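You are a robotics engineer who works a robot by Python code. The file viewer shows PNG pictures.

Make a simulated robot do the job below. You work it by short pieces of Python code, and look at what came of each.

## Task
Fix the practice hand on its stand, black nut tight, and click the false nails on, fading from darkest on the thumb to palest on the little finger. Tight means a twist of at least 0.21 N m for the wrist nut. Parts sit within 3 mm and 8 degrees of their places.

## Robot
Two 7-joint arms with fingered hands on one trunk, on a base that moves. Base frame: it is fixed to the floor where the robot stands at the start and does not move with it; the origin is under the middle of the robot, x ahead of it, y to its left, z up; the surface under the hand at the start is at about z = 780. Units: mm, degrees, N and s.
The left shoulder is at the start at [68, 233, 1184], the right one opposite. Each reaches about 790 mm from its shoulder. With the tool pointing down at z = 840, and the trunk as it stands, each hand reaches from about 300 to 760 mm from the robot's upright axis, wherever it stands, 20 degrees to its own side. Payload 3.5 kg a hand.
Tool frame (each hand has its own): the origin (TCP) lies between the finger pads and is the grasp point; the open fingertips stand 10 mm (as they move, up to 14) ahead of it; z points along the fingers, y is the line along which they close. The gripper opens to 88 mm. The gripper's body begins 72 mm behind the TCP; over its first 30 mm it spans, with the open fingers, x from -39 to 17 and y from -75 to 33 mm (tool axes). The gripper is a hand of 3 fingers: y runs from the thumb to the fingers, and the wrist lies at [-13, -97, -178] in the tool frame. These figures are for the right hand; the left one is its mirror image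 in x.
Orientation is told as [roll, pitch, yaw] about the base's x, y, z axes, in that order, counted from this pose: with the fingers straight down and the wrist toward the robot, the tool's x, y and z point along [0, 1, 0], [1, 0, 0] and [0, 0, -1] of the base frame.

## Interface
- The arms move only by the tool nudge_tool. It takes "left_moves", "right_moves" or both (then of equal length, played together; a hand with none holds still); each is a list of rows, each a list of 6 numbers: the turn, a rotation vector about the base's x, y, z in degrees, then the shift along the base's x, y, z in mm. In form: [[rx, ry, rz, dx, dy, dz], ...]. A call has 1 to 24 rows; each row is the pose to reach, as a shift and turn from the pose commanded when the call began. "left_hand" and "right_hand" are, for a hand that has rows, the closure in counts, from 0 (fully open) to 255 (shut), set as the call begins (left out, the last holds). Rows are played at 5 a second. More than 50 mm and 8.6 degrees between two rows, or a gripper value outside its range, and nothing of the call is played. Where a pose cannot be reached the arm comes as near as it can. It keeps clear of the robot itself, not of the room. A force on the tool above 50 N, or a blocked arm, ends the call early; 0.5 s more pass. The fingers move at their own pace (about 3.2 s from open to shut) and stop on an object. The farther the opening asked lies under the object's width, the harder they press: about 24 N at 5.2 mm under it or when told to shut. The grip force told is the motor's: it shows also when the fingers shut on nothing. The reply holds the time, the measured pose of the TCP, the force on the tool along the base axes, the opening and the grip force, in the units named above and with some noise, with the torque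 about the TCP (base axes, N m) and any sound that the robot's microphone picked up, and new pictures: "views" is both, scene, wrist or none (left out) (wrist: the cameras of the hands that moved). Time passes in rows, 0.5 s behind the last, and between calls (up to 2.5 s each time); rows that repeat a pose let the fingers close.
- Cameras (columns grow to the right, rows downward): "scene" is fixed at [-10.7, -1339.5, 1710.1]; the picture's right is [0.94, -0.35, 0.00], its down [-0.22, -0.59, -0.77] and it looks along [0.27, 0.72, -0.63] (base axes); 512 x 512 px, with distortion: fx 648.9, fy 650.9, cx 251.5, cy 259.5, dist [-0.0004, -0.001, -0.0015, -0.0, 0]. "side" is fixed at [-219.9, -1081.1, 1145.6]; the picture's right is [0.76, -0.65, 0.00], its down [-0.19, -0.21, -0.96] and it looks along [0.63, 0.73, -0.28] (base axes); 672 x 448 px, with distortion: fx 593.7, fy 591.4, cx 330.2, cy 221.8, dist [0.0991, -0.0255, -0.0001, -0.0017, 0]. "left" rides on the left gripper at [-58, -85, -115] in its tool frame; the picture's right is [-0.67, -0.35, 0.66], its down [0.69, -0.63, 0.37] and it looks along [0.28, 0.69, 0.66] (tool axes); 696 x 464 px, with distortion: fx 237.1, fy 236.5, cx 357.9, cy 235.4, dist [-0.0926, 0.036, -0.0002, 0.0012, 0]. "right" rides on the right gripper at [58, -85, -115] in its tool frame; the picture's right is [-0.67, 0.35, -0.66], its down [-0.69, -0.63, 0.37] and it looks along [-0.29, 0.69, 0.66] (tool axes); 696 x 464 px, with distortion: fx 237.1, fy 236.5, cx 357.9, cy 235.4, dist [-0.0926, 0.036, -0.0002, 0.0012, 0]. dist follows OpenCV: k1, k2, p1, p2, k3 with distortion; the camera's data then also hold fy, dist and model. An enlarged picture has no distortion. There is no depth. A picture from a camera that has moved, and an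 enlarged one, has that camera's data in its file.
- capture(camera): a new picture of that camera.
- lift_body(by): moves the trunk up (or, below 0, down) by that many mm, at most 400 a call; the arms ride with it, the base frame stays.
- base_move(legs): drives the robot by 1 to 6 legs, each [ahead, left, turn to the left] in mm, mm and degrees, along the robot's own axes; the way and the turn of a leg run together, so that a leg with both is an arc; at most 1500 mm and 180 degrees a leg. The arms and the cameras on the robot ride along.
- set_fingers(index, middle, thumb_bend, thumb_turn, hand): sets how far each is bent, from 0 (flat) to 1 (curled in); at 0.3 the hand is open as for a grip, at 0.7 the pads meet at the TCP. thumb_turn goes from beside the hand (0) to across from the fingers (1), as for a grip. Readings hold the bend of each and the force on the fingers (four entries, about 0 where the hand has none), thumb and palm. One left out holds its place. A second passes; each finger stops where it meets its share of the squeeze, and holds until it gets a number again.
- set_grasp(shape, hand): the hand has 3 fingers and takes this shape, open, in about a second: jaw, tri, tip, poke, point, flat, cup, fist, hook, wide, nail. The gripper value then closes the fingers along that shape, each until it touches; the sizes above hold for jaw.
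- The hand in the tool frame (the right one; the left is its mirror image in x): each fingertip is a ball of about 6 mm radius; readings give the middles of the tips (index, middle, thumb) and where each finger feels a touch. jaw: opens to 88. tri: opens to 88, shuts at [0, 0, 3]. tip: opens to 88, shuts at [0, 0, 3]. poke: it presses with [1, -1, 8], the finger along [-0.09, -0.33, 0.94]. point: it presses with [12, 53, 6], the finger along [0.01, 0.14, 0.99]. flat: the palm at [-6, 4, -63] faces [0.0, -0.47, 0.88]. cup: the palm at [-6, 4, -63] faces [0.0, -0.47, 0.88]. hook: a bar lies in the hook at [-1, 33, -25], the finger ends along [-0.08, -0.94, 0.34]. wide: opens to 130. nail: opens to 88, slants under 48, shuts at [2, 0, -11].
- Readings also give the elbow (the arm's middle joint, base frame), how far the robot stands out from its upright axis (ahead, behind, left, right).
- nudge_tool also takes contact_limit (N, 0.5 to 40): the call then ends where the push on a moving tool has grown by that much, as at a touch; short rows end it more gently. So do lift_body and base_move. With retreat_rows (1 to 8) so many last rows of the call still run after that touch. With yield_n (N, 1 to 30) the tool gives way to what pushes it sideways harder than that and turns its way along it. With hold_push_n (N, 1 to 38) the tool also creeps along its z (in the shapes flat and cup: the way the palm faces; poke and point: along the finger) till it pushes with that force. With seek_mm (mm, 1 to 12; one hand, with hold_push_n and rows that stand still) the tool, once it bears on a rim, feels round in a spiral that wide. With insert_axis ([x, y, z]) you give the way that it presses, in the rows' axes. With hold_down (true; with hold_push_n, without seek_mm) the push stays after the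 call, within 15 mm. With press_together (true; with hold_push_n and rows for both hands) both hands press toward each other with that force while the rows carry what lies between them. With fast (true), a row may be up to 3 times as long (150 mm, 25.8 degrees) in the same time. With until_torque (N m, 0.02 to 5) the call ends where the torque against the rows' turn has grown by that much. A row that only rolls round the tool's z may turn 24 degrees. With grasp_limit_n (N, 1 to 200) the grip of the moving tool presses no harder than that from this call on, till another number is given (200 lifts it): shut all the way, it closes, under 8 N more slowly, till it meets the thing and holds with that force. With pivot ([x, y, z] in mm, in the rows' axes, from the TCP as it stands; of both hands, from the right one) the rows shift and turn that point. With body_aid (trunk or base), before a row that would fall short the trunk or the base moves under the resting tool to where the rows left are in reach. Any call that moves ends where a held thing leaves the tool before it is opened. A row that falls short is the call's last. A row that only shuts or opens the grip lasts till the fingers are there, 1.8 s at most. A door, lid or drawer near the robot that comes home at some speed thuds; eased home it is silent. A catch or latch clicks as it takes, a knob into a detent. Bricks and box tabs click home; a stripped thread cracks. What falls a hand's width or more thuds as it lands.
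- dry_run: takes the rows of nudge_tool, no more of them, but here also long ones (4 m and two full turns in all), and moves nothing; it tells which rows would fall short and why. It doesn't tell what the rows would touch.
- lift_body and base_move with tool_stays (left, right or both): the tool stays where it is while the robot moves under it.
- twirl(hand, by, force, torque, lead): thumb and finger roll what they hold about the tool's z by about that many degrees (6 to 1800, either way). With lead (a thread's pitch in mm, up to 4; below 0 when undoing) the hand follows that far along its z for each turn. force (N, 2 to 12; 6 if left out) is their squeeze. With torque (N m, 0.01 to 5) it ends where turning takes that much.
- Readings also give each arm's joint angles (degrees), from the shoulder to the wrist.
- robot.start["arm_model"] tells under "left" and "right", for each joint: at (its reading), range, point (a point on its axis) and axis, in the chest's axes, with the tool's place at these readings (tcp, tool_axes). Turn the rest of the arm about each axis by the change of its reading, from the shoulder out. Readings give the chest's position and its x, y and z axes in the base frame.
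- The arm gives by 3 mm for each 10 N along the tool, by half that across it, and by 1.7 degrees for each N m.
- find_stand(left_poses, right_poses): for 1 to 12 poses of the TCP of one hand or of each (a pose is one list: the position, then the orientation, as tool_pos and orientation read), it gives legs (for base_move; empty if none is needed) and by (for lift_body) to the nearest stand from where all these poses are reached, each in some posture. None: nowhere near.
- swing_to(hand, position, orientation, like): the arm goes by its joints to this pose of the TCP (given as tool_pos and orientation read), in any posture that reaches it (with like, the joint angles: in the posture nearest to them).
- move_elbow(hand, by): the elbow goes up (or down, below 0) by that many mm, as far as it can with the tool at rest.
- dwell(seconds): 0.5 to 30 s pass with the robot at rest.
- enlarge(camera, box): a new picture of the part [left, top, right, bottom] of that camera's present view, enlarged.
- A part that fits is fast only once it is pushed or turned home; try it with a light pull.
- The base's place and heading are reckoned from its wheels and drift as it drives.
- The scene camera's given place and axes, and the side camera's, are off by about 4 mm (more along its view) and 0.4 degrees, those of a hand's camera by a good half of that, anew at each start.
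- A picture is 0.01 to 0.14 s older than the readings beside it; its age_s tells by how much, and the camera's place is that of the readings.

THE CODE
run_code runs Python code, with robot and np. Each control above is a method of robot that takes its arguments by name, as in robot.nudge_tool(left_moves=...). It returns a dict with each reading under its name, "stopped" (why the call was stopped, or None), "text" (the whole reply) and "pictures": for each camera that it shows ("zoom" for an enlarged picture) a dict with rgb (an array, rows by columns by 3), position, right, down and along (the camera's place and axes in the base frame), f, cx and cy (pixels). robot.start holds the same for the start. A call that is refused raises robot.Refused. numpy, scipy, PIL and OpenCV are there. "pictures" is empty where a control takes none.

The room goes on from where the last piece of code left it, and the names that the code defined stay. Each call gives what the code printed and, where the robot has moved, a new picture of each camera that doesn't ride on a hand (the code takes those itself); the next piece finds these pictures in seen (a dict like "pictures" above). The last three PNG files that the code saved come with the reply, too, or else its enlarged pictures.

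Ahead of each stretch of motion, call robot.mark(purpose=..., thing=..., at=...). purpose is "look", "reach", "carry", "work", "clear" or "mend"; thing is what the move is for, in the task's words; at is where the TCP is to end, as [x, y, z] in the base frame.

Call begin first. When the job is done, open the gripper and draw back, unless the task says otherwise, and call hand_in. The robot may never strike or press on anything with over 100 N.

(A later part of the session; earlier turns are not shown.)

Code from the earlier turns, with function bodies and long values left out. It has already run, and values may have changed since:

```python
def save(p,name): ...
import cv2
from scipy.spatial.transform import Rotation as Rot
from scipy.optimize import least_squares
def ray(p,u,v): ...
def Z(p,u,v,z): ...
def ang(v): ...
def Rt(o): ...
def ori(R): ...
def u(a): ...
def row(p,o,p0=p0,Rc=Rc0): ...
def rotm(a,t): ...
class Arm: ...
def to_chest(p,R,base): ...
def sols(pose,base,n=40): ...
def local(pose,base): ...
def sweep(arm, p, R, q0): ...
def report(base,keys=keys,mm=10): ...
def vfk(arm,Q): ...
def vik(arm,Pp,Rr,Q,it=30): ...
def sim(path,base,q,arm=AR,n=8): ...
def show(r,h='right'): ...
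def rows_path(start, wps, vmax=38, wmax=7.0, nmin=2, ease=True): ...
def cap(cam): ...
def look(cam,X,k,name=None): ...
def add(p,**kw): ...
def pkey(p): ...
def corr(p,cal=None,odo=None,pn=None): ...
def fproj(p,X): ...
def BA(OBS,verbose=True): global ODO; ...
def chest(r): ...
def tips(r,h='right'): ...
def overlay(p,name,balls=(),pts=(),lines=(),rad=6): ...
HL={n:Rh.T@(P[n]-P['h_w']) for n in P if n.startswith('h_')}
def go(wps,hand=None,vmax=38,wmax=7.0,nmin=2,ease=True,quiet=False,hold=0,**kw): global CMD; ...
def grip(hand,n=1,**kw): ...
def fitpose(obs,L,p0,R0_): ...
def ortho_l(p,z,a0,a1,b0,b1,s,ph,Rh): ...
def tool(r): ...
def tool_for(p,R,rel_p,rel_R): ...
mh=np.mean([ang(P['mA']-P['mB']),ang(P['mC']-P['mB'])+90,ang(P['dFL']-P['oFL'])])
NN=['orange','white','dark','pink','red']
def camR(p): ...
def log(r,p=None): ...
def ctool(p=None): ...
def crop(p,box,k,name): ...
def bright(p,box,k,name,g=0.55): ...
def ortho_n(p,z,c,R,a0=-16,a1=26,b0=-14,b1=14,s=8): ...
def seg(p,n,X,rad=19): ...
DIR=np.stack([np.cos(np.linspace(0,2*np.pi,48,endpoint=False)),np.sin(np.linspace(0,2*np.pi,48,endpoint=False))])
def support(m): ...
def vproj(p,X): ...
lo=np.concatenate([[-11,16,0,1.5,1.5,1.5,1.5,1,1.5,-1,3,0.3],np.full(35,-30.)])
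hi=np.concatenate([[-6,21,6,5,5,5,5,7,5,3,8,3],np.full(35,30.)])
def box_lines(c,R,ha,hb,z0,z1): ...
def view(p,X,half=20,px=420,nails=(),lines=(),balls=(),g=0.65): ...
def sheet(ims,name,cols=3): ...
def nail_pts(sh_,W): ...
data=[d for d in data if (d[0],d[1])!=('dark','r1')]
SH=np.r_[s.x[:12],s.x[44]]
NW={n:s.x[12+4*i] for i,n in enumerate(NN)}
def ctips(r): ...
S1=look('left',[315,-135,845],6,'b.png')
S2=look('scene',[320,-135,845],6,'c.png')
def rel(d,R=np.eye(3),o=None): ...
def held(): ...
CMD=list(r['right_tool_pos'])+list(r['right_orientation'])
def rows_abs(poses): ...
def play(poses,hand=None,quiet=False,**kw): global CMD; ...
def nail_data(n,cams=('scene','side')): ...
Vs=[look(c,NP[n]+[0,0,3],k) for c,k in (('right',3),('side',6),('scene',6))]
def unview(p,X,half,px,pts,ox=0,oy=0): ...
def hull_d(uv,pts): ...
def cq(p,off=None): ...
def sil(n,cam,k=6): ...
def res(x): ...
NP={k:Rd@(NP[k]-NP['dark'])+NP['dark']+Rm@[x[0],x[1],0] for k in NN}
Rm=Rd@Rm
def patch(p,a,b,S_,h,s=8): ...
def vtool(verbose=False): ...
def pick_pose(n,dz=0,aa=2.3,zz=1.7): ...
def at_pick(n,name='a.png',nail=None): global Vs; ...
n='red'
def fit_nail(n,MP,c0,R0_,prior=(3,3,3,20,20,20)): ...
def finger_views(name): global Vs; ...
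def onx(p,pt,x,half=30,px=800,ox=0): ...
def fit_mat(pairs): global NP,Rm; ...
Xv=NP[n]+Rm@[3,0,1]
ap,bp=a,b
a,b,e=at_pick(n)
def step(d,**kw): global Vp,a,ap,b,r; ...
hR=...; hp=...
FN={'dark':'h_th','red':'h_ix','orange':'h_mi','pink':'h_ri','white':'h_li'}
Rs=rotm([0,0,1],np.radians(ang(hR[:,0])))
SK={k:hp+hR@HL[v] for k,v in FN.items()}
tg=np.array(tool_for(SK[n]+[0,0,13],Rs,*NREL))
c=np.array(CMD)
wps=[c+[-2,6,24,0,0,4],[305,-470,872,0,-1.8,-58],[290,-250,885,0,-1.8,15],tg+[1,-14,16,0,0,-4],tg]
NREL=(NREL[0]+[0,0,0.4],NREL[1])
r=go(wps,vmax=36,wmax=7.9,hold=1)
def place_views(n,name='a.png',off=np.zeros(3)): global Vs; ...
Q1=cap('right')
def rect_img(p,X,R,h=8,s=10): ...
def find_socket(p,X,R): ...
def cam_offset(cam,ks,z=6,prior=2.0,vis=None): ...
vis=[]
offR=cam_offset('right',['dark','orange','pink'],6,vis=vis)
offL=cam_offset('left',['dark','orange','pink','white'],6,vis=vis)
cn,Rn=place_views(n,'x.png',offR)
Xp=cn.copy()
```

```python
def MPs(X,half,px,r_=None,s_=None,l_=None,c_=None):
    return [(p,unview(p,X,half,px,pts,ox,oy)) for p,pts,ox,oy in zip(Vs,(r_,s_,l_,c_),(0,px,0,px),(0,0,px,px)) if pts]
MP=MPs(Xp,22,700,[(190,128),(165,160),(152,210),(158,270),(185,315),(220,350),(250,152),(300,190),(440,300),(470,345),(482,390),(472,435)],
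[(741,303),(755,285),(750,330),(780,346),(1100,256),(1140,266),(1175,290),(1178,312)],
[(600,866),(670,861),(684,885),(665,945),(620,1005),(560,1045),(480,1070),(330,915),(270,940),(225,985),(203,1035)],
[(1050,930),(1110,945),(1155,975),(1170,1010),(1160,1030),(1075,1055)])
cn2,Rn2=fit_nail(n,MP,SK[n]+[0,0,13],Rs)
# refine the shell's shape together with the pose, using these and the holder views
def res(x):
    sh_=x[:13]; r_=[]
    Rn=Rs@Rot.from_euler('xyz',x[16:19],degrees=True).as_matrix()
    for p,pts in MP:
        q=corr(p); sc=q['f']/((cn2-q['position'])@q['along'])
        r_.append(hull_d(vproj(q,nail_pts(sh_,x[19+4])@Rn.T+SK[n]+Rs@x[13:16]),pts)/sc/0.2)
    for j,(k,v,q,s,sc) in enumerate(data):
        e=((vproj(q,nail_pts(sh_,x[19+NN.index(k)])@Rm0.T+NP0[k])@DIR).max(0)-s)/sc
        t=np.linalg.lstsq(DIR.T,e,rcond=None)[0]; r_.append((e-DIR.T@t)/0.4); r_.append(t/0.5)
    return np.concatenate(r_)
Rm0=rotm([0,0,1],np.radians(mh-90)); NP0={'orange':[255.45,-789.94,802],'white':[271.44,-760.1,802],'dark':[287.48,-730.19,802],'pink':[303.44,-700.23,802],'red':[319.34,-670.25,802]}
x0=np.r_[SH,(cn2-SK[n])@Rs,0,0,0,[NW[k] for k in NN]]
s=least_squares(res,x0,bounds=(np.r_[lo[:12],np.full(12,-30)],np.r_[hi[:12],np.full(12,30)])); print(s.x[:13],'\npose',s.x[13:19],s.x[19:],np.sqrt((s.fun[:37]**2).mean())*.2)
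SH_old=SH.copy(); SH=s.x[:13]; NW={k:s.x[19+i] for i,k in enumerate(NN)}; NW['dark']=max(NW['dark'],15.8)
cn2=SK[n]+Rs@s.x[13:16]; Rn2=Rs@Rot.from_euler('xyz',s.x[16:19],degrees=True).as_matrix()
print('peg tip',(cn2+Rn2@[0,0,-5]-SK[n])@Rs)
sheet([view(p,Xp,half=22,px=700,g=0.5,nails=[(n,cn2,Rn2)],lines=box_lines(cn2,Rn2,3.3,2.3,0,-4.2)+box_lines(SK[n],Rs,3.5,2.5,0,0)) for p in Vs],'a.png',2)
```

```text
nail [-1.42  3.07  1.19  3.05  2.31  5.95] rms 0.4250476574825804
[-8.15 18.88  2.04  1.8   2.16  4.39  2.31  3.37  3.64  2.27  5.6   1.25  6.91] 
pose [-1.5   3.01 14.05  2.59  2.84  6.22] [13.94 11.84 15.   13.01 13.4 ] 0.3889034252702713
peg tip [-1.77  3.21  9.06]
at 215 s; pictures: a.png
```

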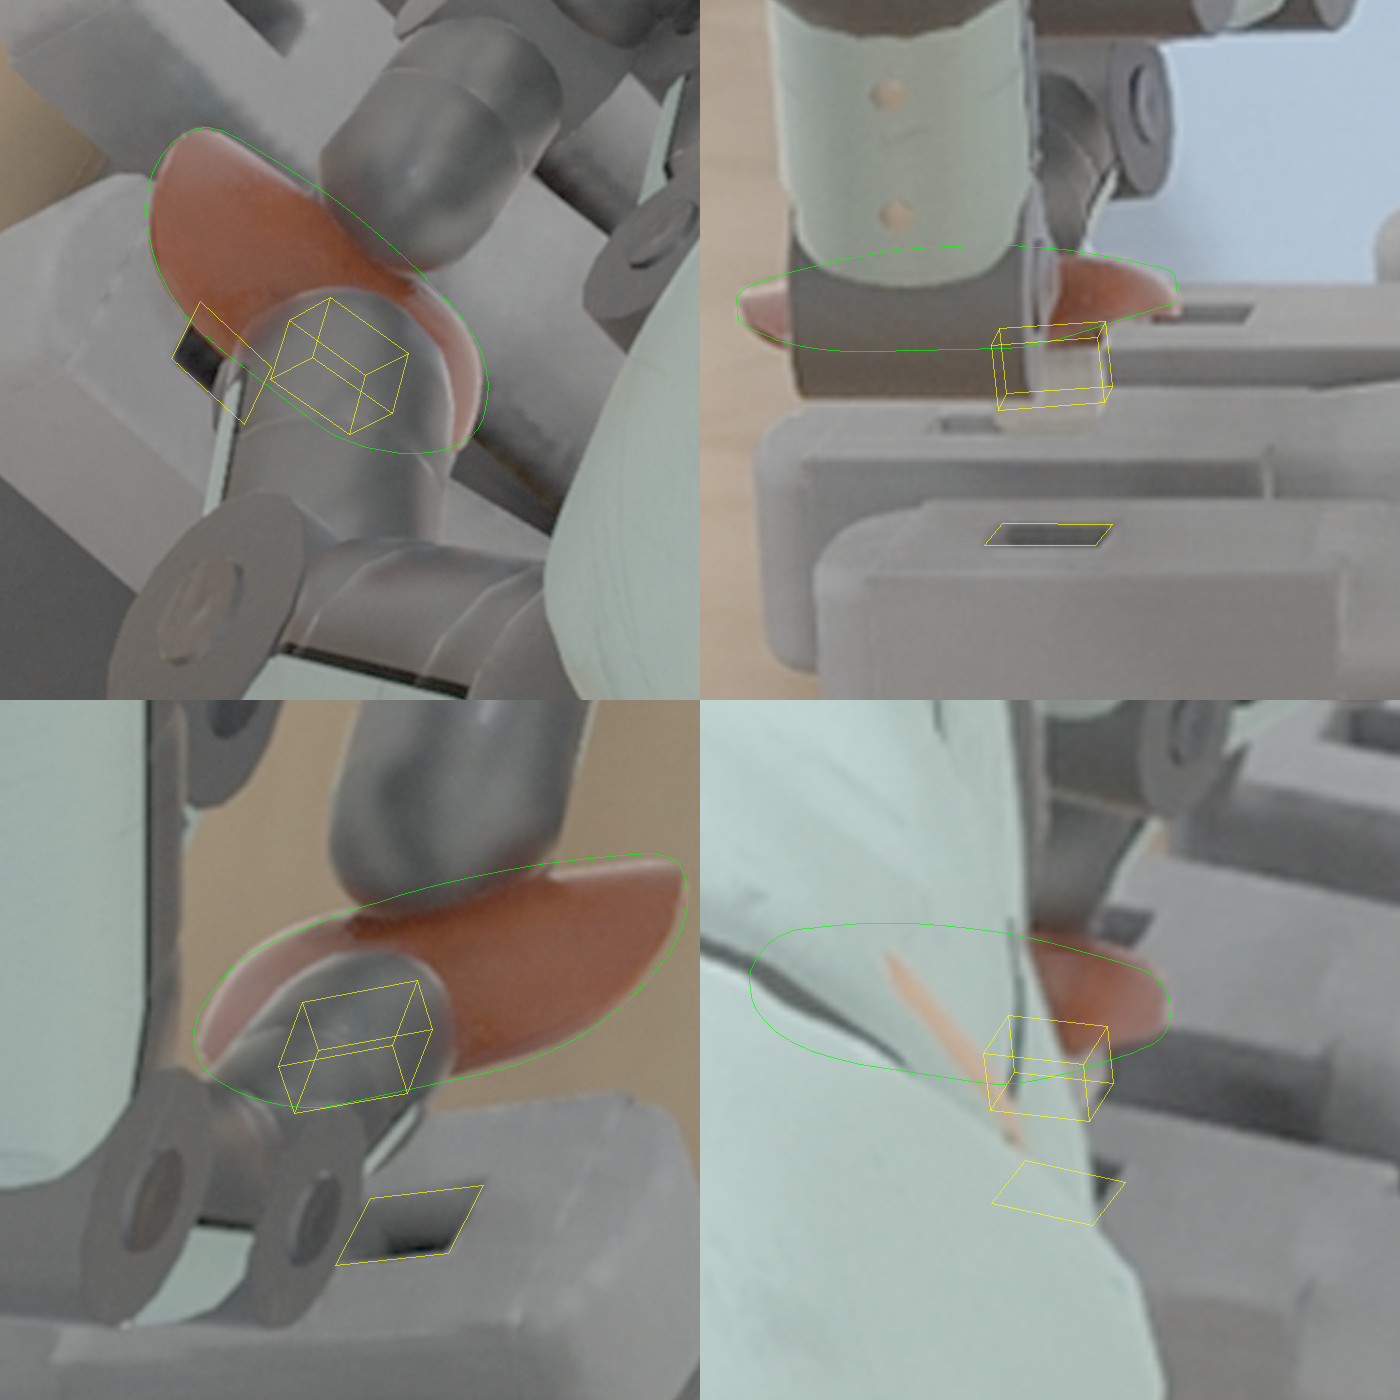

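```python
a,b=ctool(); a=a+offR; print('tool',a,'cmd',CMD)
cn2=cn2-[0,0,0.4]
NREL=(b.T@(cn2-a),b.T@Rn2); print(NREL[0])
SH[10]-=0.0
tg=np.array(tool_for(SK[n]+[0,0,8],Rs@Rot.from_euler('xyz',[0.8,0.8,0.5],degrees=True).as_matrix(),*NREL)); print(tg)
r=go(tg,vmax=2,wmax=2,grasp_limit_n=5.5)
def check(n,ks,name='a.png'):
    global offR,cn,Rn,Xp
    offR=cam_offset('right',ks,6)
    cn,Rn=place_views(n,name,offR); Vs[2]['position']=Vs[2]['position']+cam_offset('left',[k for k in ('red','orange','pink','white') if k!=n and k not in DONE],6) if LEFT_REG else LPOS
    Xp=cn.copy()
    sheet([view(p,Xp,half=22,px=700,g=0.5,nails=[(n,cn+[0,0,.4],Rn)],lines=box_lines(cn,Rn,3.3,2.3,-4.2,-4.2)+box_lines(SK[n],Rs,3.5,2.5,0,0)) for p in Vs],name,2)
DONE=[]; LEFT_REG=True; LPOS=Vs[2]['position'].copy()
check(n,['dark','orange','pink']); print(LPOS,Vs[2]['position'])
```

```text
tool [ 281.05 -127.54  854.22] cmd [281.14484465110036, -124.69849395651882, 854.8859437555532, 0.13893689147711355, -1.7225113070242868, 48.89232906612545]
[-2.28 -2.46 -5.23]
[ 282.22 -124.07  848.74    2.41   -3.53   42.97]
t 216.3 stopped None
  tool_pos [282.8, -125.2, 848.1]
  orientation [2.3, -3.5, 42.9]
  wrist_force [0.2, -0.6, 0.6]
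  ft_torque [-0.01, 0.0, -0.01]
  finger_gap 5.7
  gripper_force 4.8
  finger forces [8.1, 0.0, 0.1, 0.0, 7.0, 0.0]
  fingertips [[2.7, 6.5, -10.7], [-7.2, -2.2, -46.6], [2.4, -9.9, -11.9]]
  joint angles [64.5, 27.8, -74.8, 110.0, 55.5, -65.9, 59.7]
  * right_touch [[0.9, 4.1, -7.4], None, [3.8, -7.8, -7.2]]
  * right joints allow a turn about the tool's z of [80.0, -270.0]
right dark 3.96 (np.float64(-0.5), np.float64(0.9)) | right orange 3.93 (np.float64(0.2), np.float64(-0.6)) | right pink 3.95 (np.float64(-0.2), np.float64(-1.3)) | 
 off [ 1.88  0.35 -1.98] [0.36, 0.09, 0.29]
nail rel socket [-1.87  1.43  6.39] [0.75 0.96 0.54]
left orange 3.88 (np.float64(1.5), np.float64(0.1)) | left pink 3.95 (np.float64(1.3), np.float64(-0.2)) | left white 3.98 (np.float64(1.5), np.float64(-0.5)) | 
 off [ 0.98 -2.63 -1.57] [0.12, 0.14, 0.16]
[ 312.99  164.5  1102.77] [ 312.98  164.47 1102.73]
at 216 s; pictures: scene, side, a.png
```

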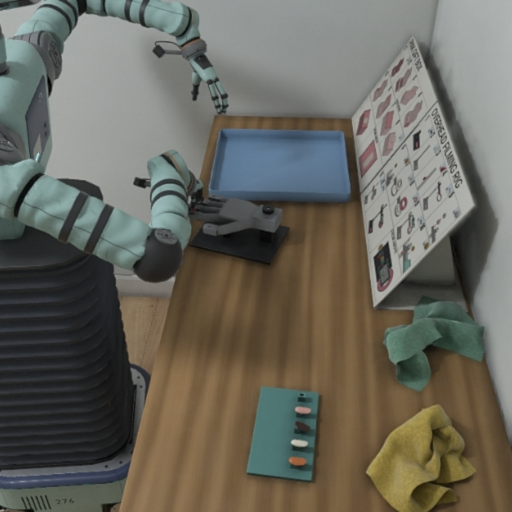

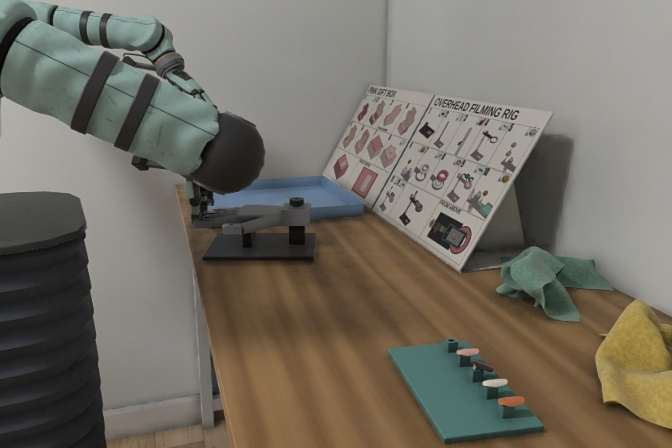

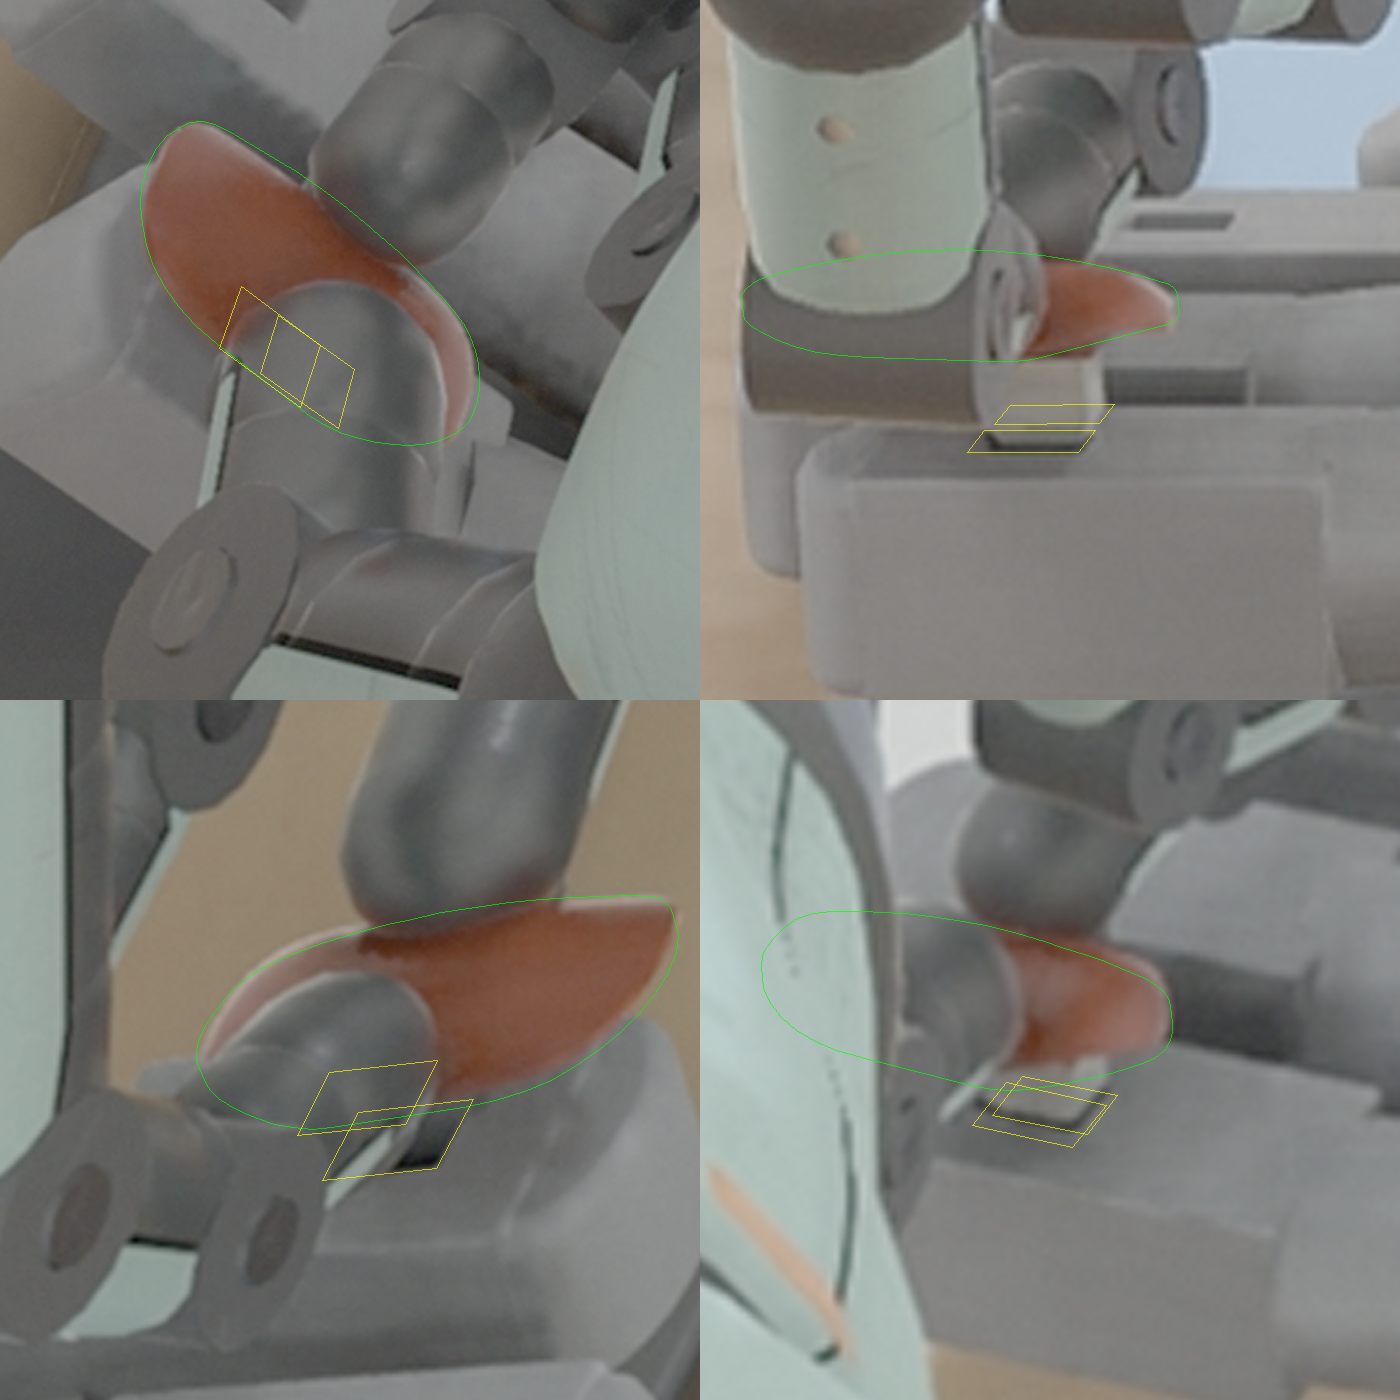

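```python
LEFT_REG=False
robot.mark(purpose='work',thing='red false nail',at=[282,-123,842])
r=play([rel([0.8,-0.8,0.2],Rs),rel([0.8,-0.8,0],Rs)]+[rel([0.8,-0.8,-z],Rs) for z in (0.8,1.6,2.4,3.2)],contact_limit=2.5)
check(n,['dark','orange','pink'])
```

```text
t 218.2 stopped stopped in row 6 (right hand): the force on the tool changed by as much as was asked; the commanded pose now lies on the row's line, as far along as the tool got
  tool_pos [282.9, -124.1, 846.1]
  orientation [2.4, -3.6, 43.1]
  wrist_force [0.0, -0.4, -0.2]
  ft_torque [0.0, -0.02, -0.01]
  finger_gap 5.9
  gripper_force 5.0
  finger forces [8.5, 0.0, 0.0, 0.0, 7.3, 0.1]
  fingertips [[2.7, 6.5, -10.7], [-7.2, -2.2, -46.6], [2.4, -9.9, -11.9]]
  joint angles [64.3, 27.3, -75.0, 109.4, 55.1, -65.8, 59.6]
  * right_touch [[1.1, 3.9, -6.8], None, [4.5, -8.1, -7.4]]
  * right joints allow a turn about the tool's z of [80.0, -270.0]
  * stopped in row 6 (right hand) the force on the tool changed by as much as was asked; the commanded pose now lies on the row's line, as far along as the tool got
right dark 3.96 (np.float64(-1.4), np.float64(-2.0)) | right orange 3.95 (np.float64(-0.4), np.float64(-3.2)) | right pink 3.95 (np.float64(-0.7), np.float64(-3.9)) | 
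 off [-0.41 -1.33 -1.94] [0.16, 0.0, 0.17]
nail rel socket [-0.95 -0.58  3.72] [0.8  1.02 0.5 ]
at 218 s; pictures: scene, side, a.png
```

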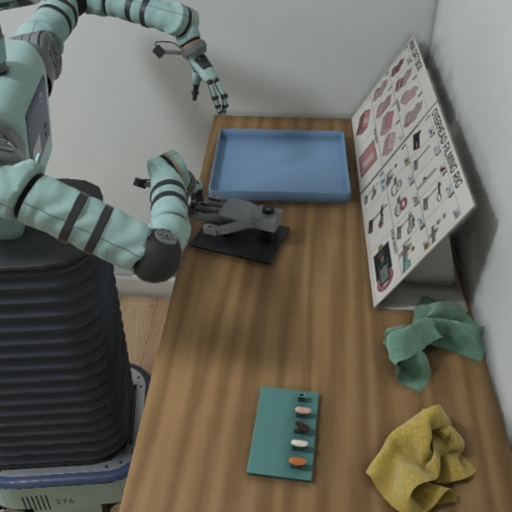

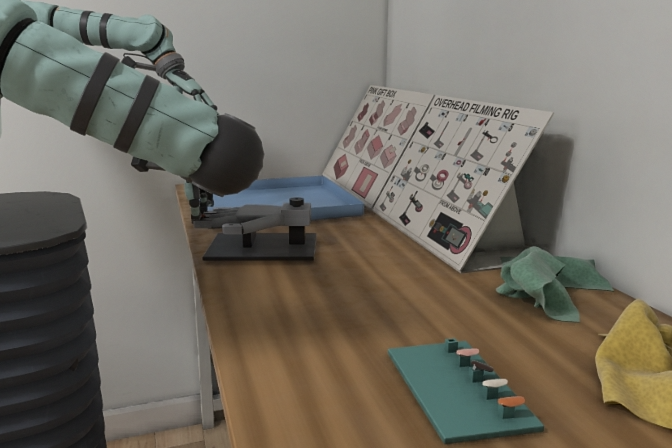

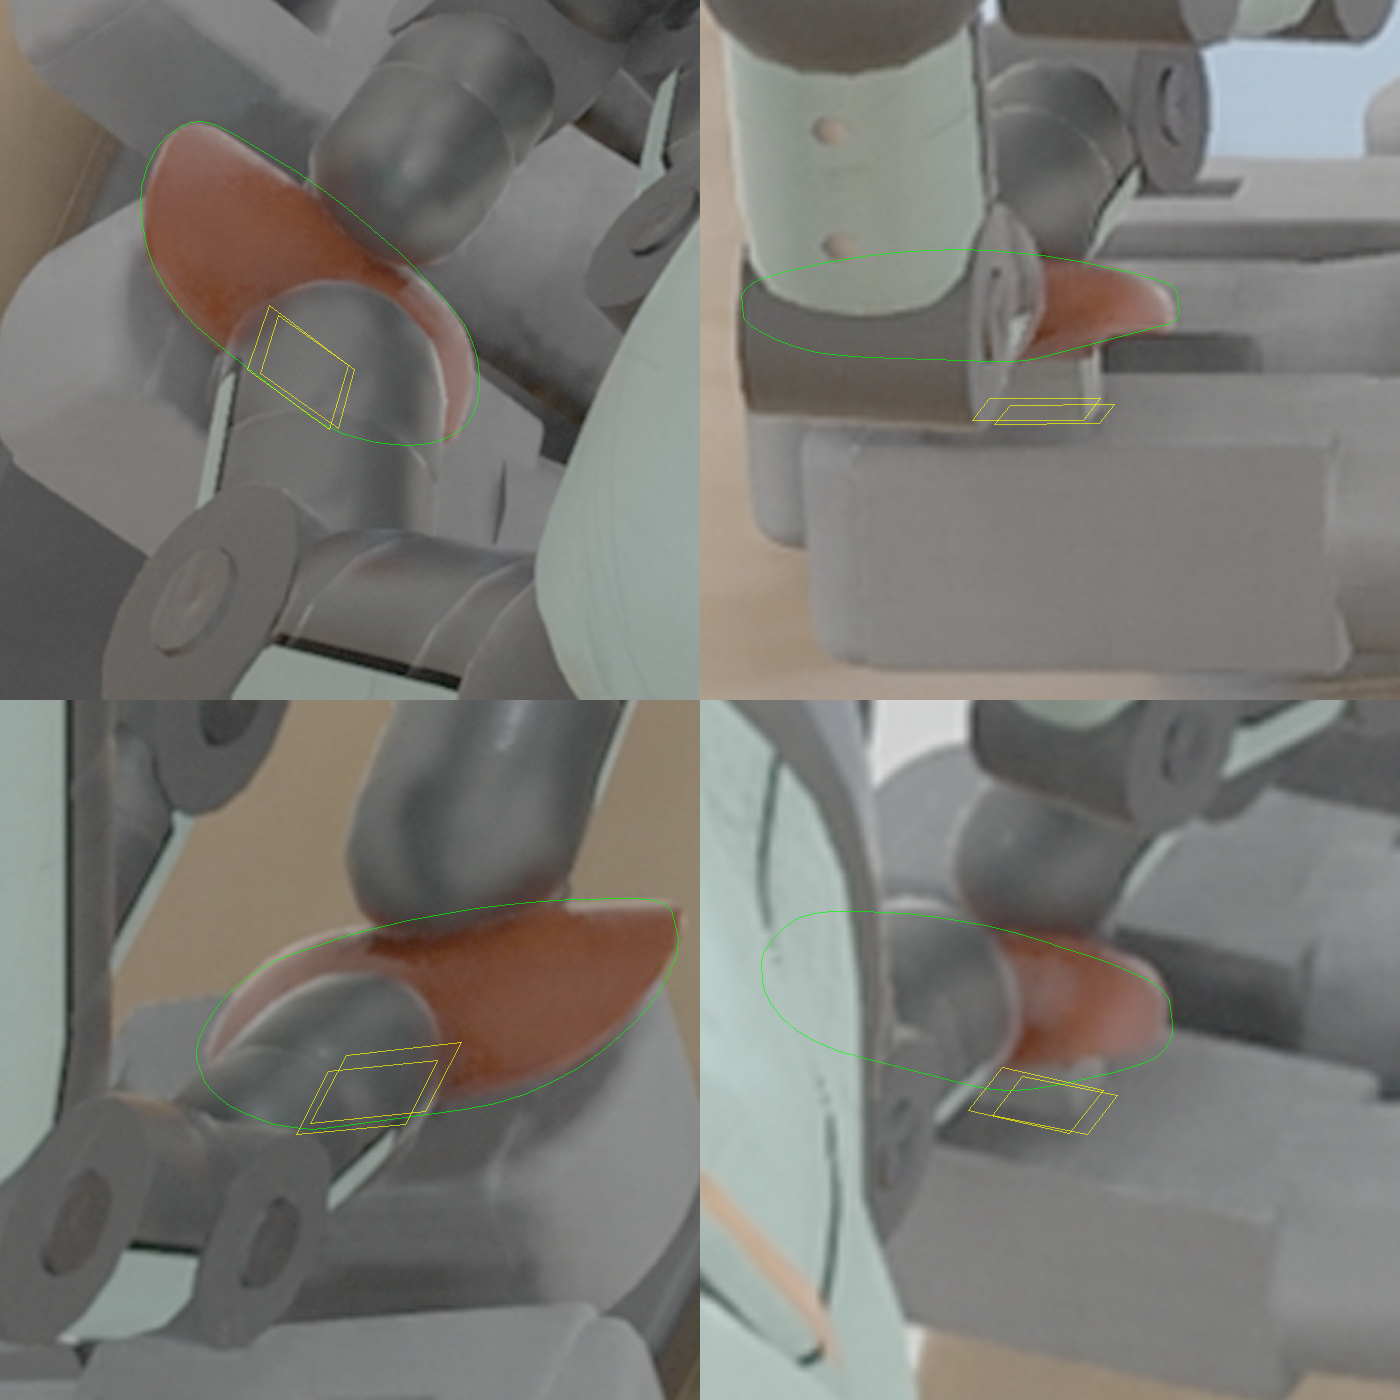

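```python
CMD[2]+=0.6
r=play([rel([0,0,-z],Rs) for z in (0.8,1.6,2.4,3.2,4.0,4.8)],contact_limit=8)
check(n,['dark','orange','pink'])
```

```text
t 219.7 stopped None
  tool_pos [282.6, -124.5, 844.1]
  orientation [2.3, -3.6, 43.1]
  wrist_force [-1.5, 0.7, 0.8]
  ft_torque [-0.01, -0.01, 0.02]
  finger_gap 5.9
  gripper_force 5.1
  finger forces [9.4, 0.0, 0.0, 0.0, 7.1, 0.1]
  fingertips [[2.7, 6.5, -10.7], [-7.2, -2.2, -46.6], [2.4, -9.9, -11.9]]
  joint angles [64.0, 27.3, -75.1, 109.1, 54.7, -65.4, 59.2]
  * right_touch [[0.5, 4.2, -7.0], None, [3.9, -8.4, -7.2]]
  * right joints allow a turn about the tool's z of [80.0, -260.0]
right dark 3.97 (np.float64(1.5), np.float64(-0.1)) | right orange 3.96 (np.float64(1.4), np.float64(-0.5)) | right pink 3.93 (np.float64(1.2), np.float64(-0.8)) | 
 off [ 1.12 -1.13 -0.34] [0.22, 0.03, 0.19]
nail rel socket [-1.09 -0.21  0.86] [0.75 1.   0.52]
at 220 s; pictures: scene, side, a.png
```

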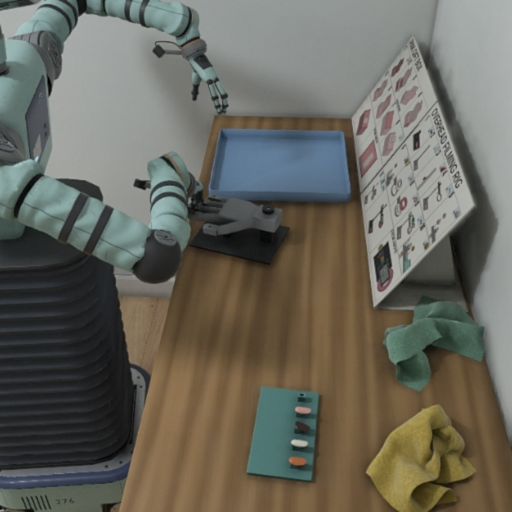

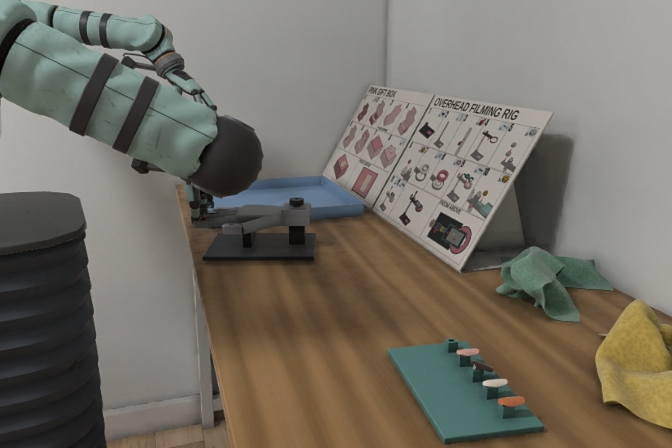

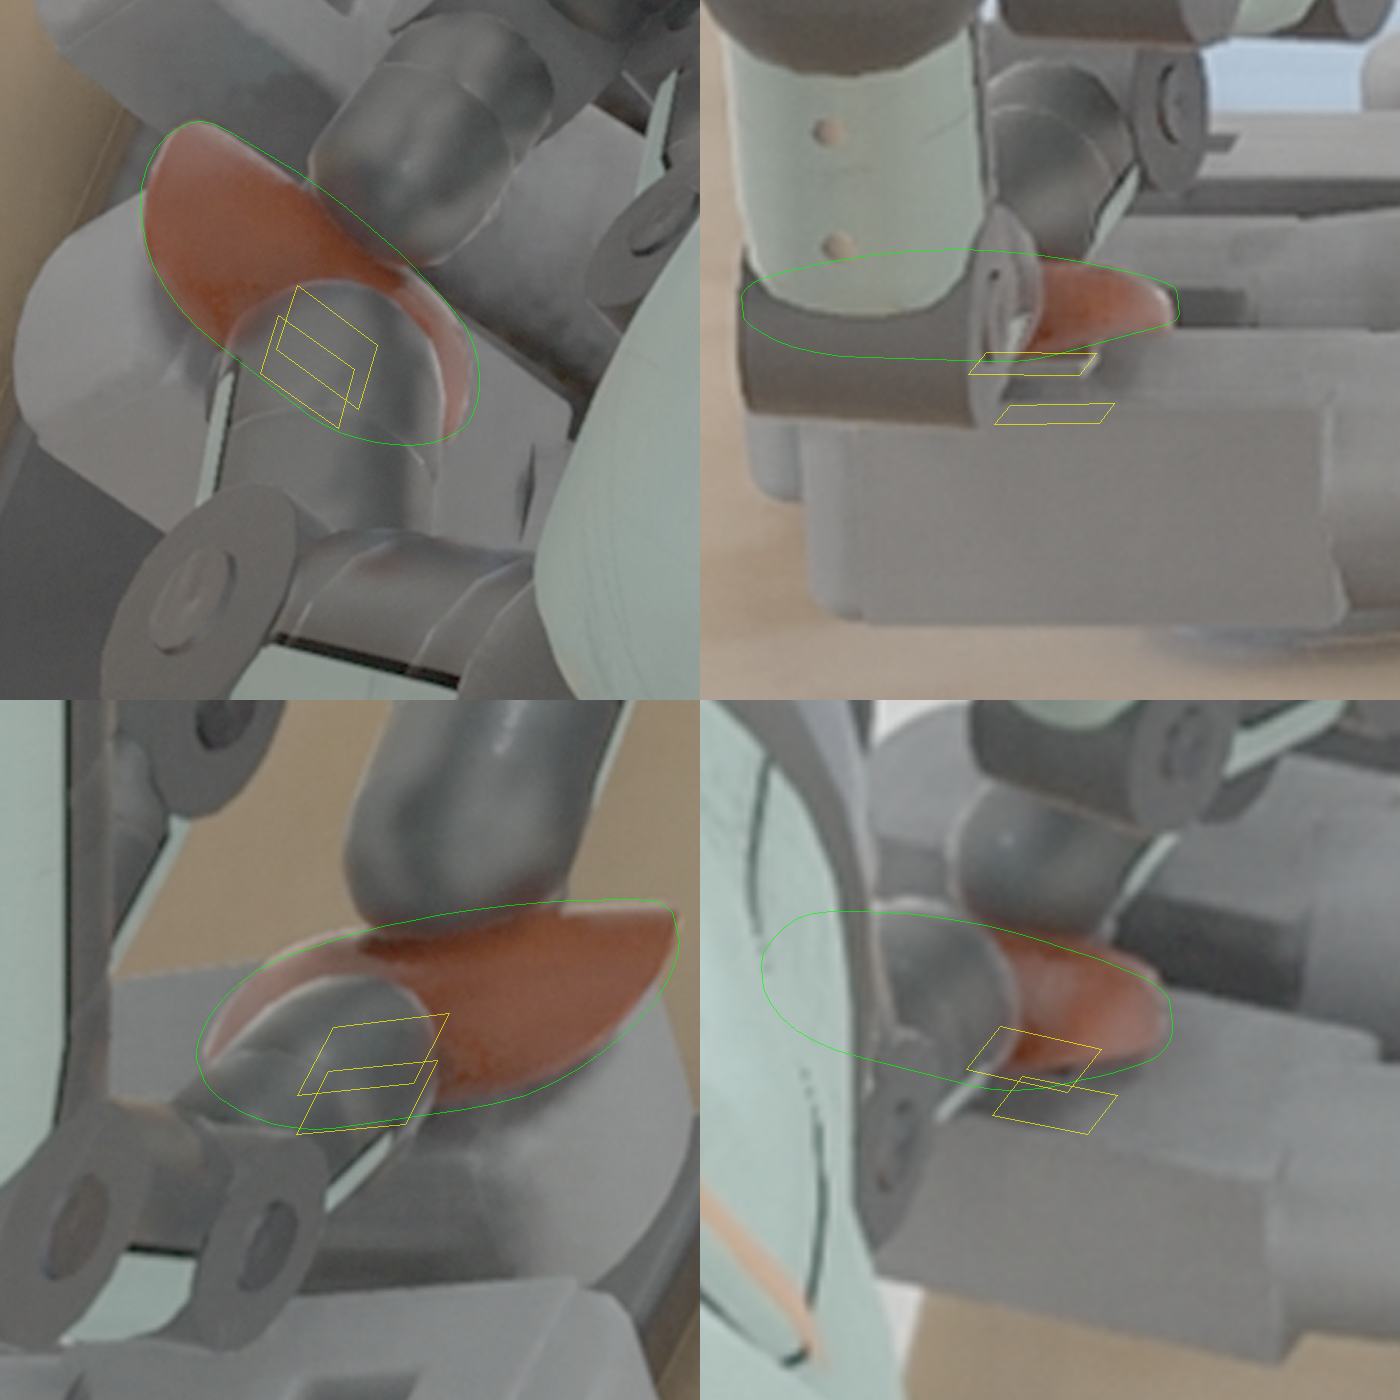

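```python
r=play([rel([0,0,-z],Rs) for z in (0.8,1.6,2.4,3.2,4.0)],contact_limit=10)
print([l for l in r['text'].split('\n') if not l.startswith(('left_','right_','chest','stands','robot','trunk'))])
check(n,['dark','orange','pink'])
```

```text
t 220.9 stopped None
  tool_pos [283.9, -124.8, 841.1]
  orientation [2.2, -3.7, 43.1]
  wrist_force [-1.8, 1.3, 7.9]
  ft_torque [-0.03, 0.03, -0.03]
  finger_gap 7.1
  gripper_force 5.3
  finger forces [11.4, 0.0, 0.0, 0.1, 13.2, 0.1]
  fingertips [[2.7, 6.5, -10.7], [-7.2, -2.2, -46.6], [3.2, -9.5, -12.7]]
  joint angles [63.8, 27.2, -75.2, 108.7, 54.4, -64.9, 58.9]
  * right_touch [[1.9, 3.4, -7.4], None, [2.4, -8.1, -7.9]]
  * right joints allow a turn about the tool's z of [80.0, -260.0]
  * heard snap
['t: 220.9', "right joints allow a turn about the tool's z of: [80.0, -260.0]", 'heard: snap']
right dark 3.97 (np.float64(1.0), np.float64(0.5)) | right orange 3.92 (np.float64(1.4), np.float64(0.1)) | right pink 3.94 (np.float64(1.3), np.float64(-0.2)) | 
 off [ 1.83 -0.57 -0.68] [0.04, 0.02, 0.06]
nail rel socket [-0.86 -0.31 -0.69] [0.76 1.09 0.62]
at 221 s; pictures: scene, side, a.png
```

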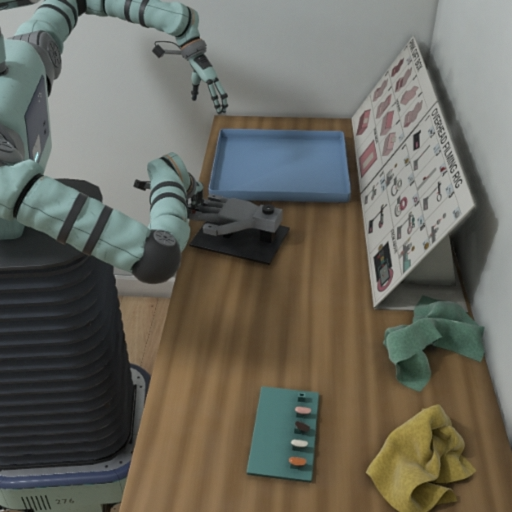

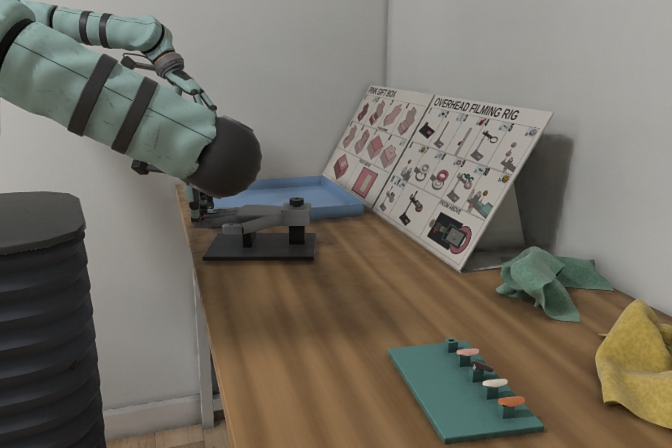

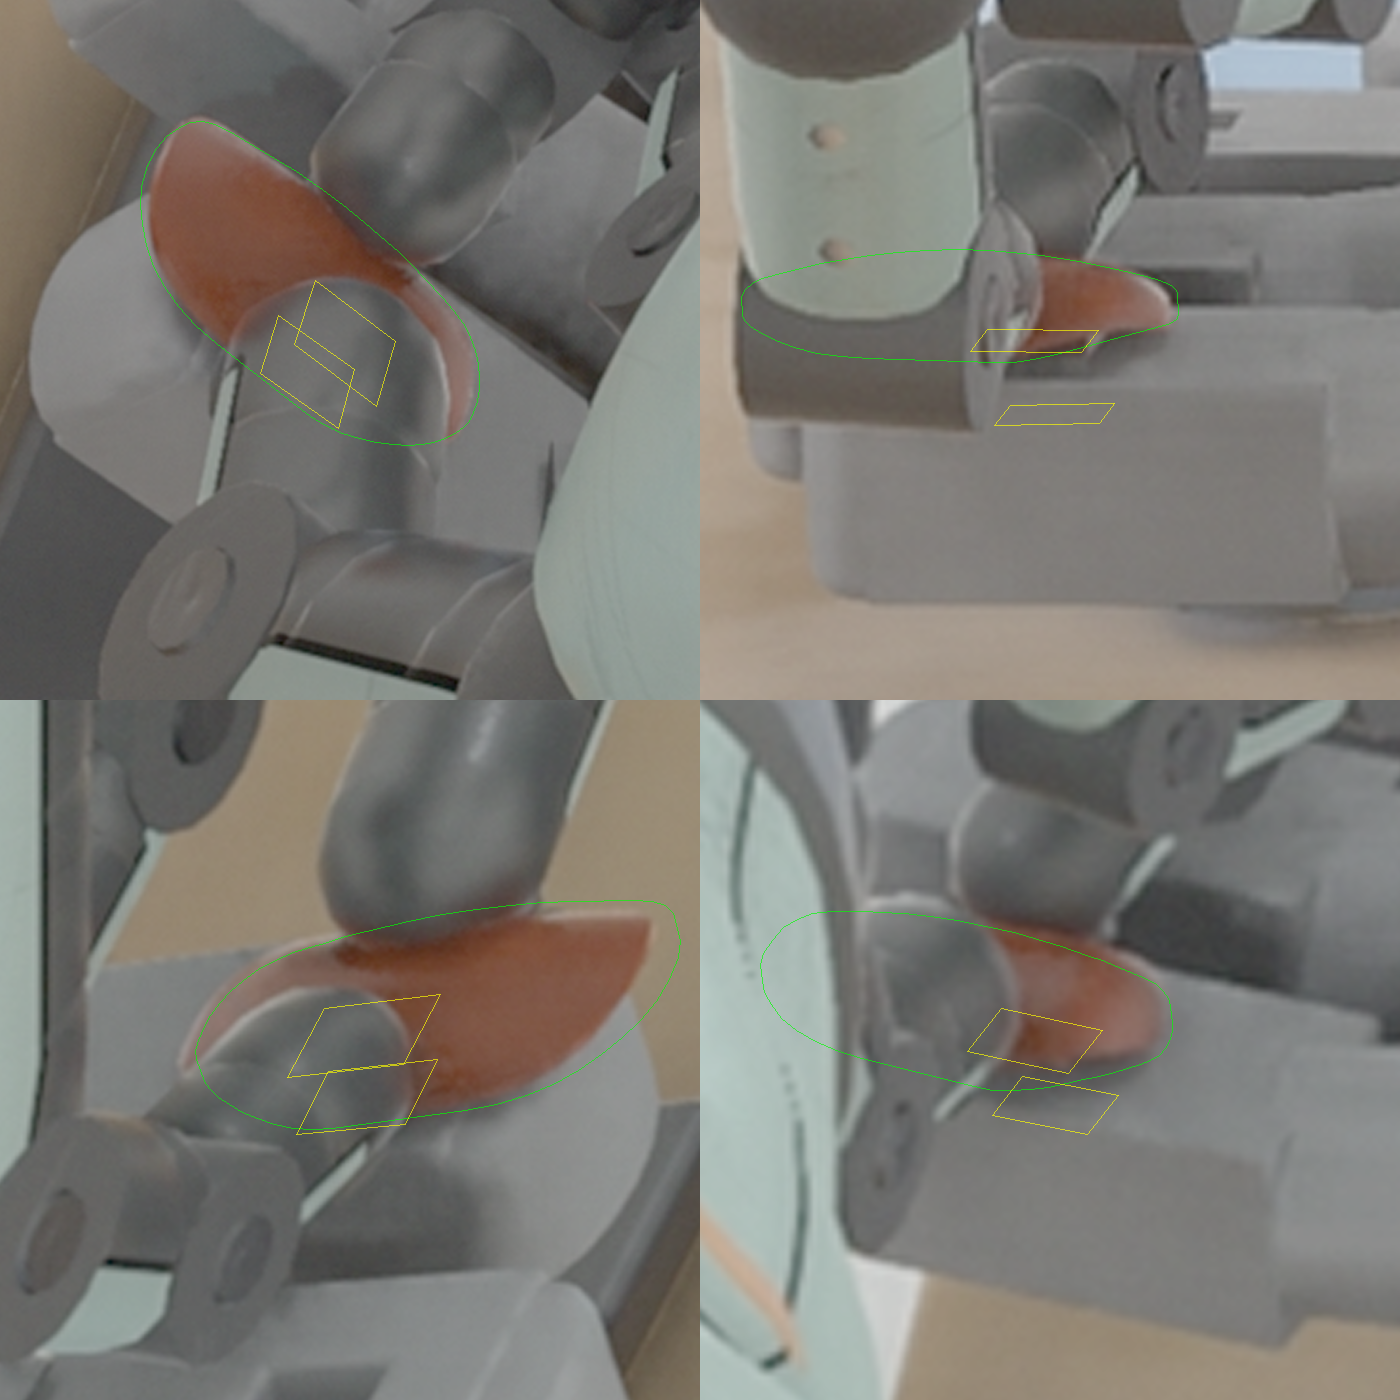

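```python
r=play([rel([0,0,z],Rs) for z in (1.6,3.2,4.4,4.4,4.4)])
check(n,['dark','orange','pink'])
```

```text
t 222.0 stopped None
  tool_pos [284.5, -124.2, 840.7]
  orientation [2.2, -3.5, 43.0]
  wrist_force [-2.1, 2.0, -2.2]
  ft_torque [0.01, 0.0, 0.04]
  finger_gap 5.5
  gripper_force 5.4
  finger forces [11.0, 0.0, 0.0, 0.1, 8.4, 0.0]
  fingertips [[2.7, 6.5, -10.7], [-7.2, -2.2, -46.6], [2.8, -10.1, -11.9]]
  joint angles [63.9, 27.2, -75.1, 109.0, 54.7, -65.3, 59.2]
  * left_mean force [-0.14, -0.28, 0.31]
  * right_mean force [-2.59, 1.49, -2.27]
  * right_touch [[1.2, 3.7, -6.4], None, [2.9, -8.2, -7.3]]
  * right joints allow a turn about the tool's z of [80.0, -260.0]
right dark 3.97 (np.float64(-0.4), np.float64(-0.1)) | right orange 3.92 (np.float64(-0.1), np.float64(-1.0)) | right pink 3.93 (np.float64(-0.4), np.float64(-1.4)) | 
 off [ 0.44 -0.17 -1.03] [0.26, 0.07, 0.21]
nail rel socket [-0.87 -0.52 -0.19] [0.88 1.01 0.36]
at 222 s; pictures: scene, side, a.png
```

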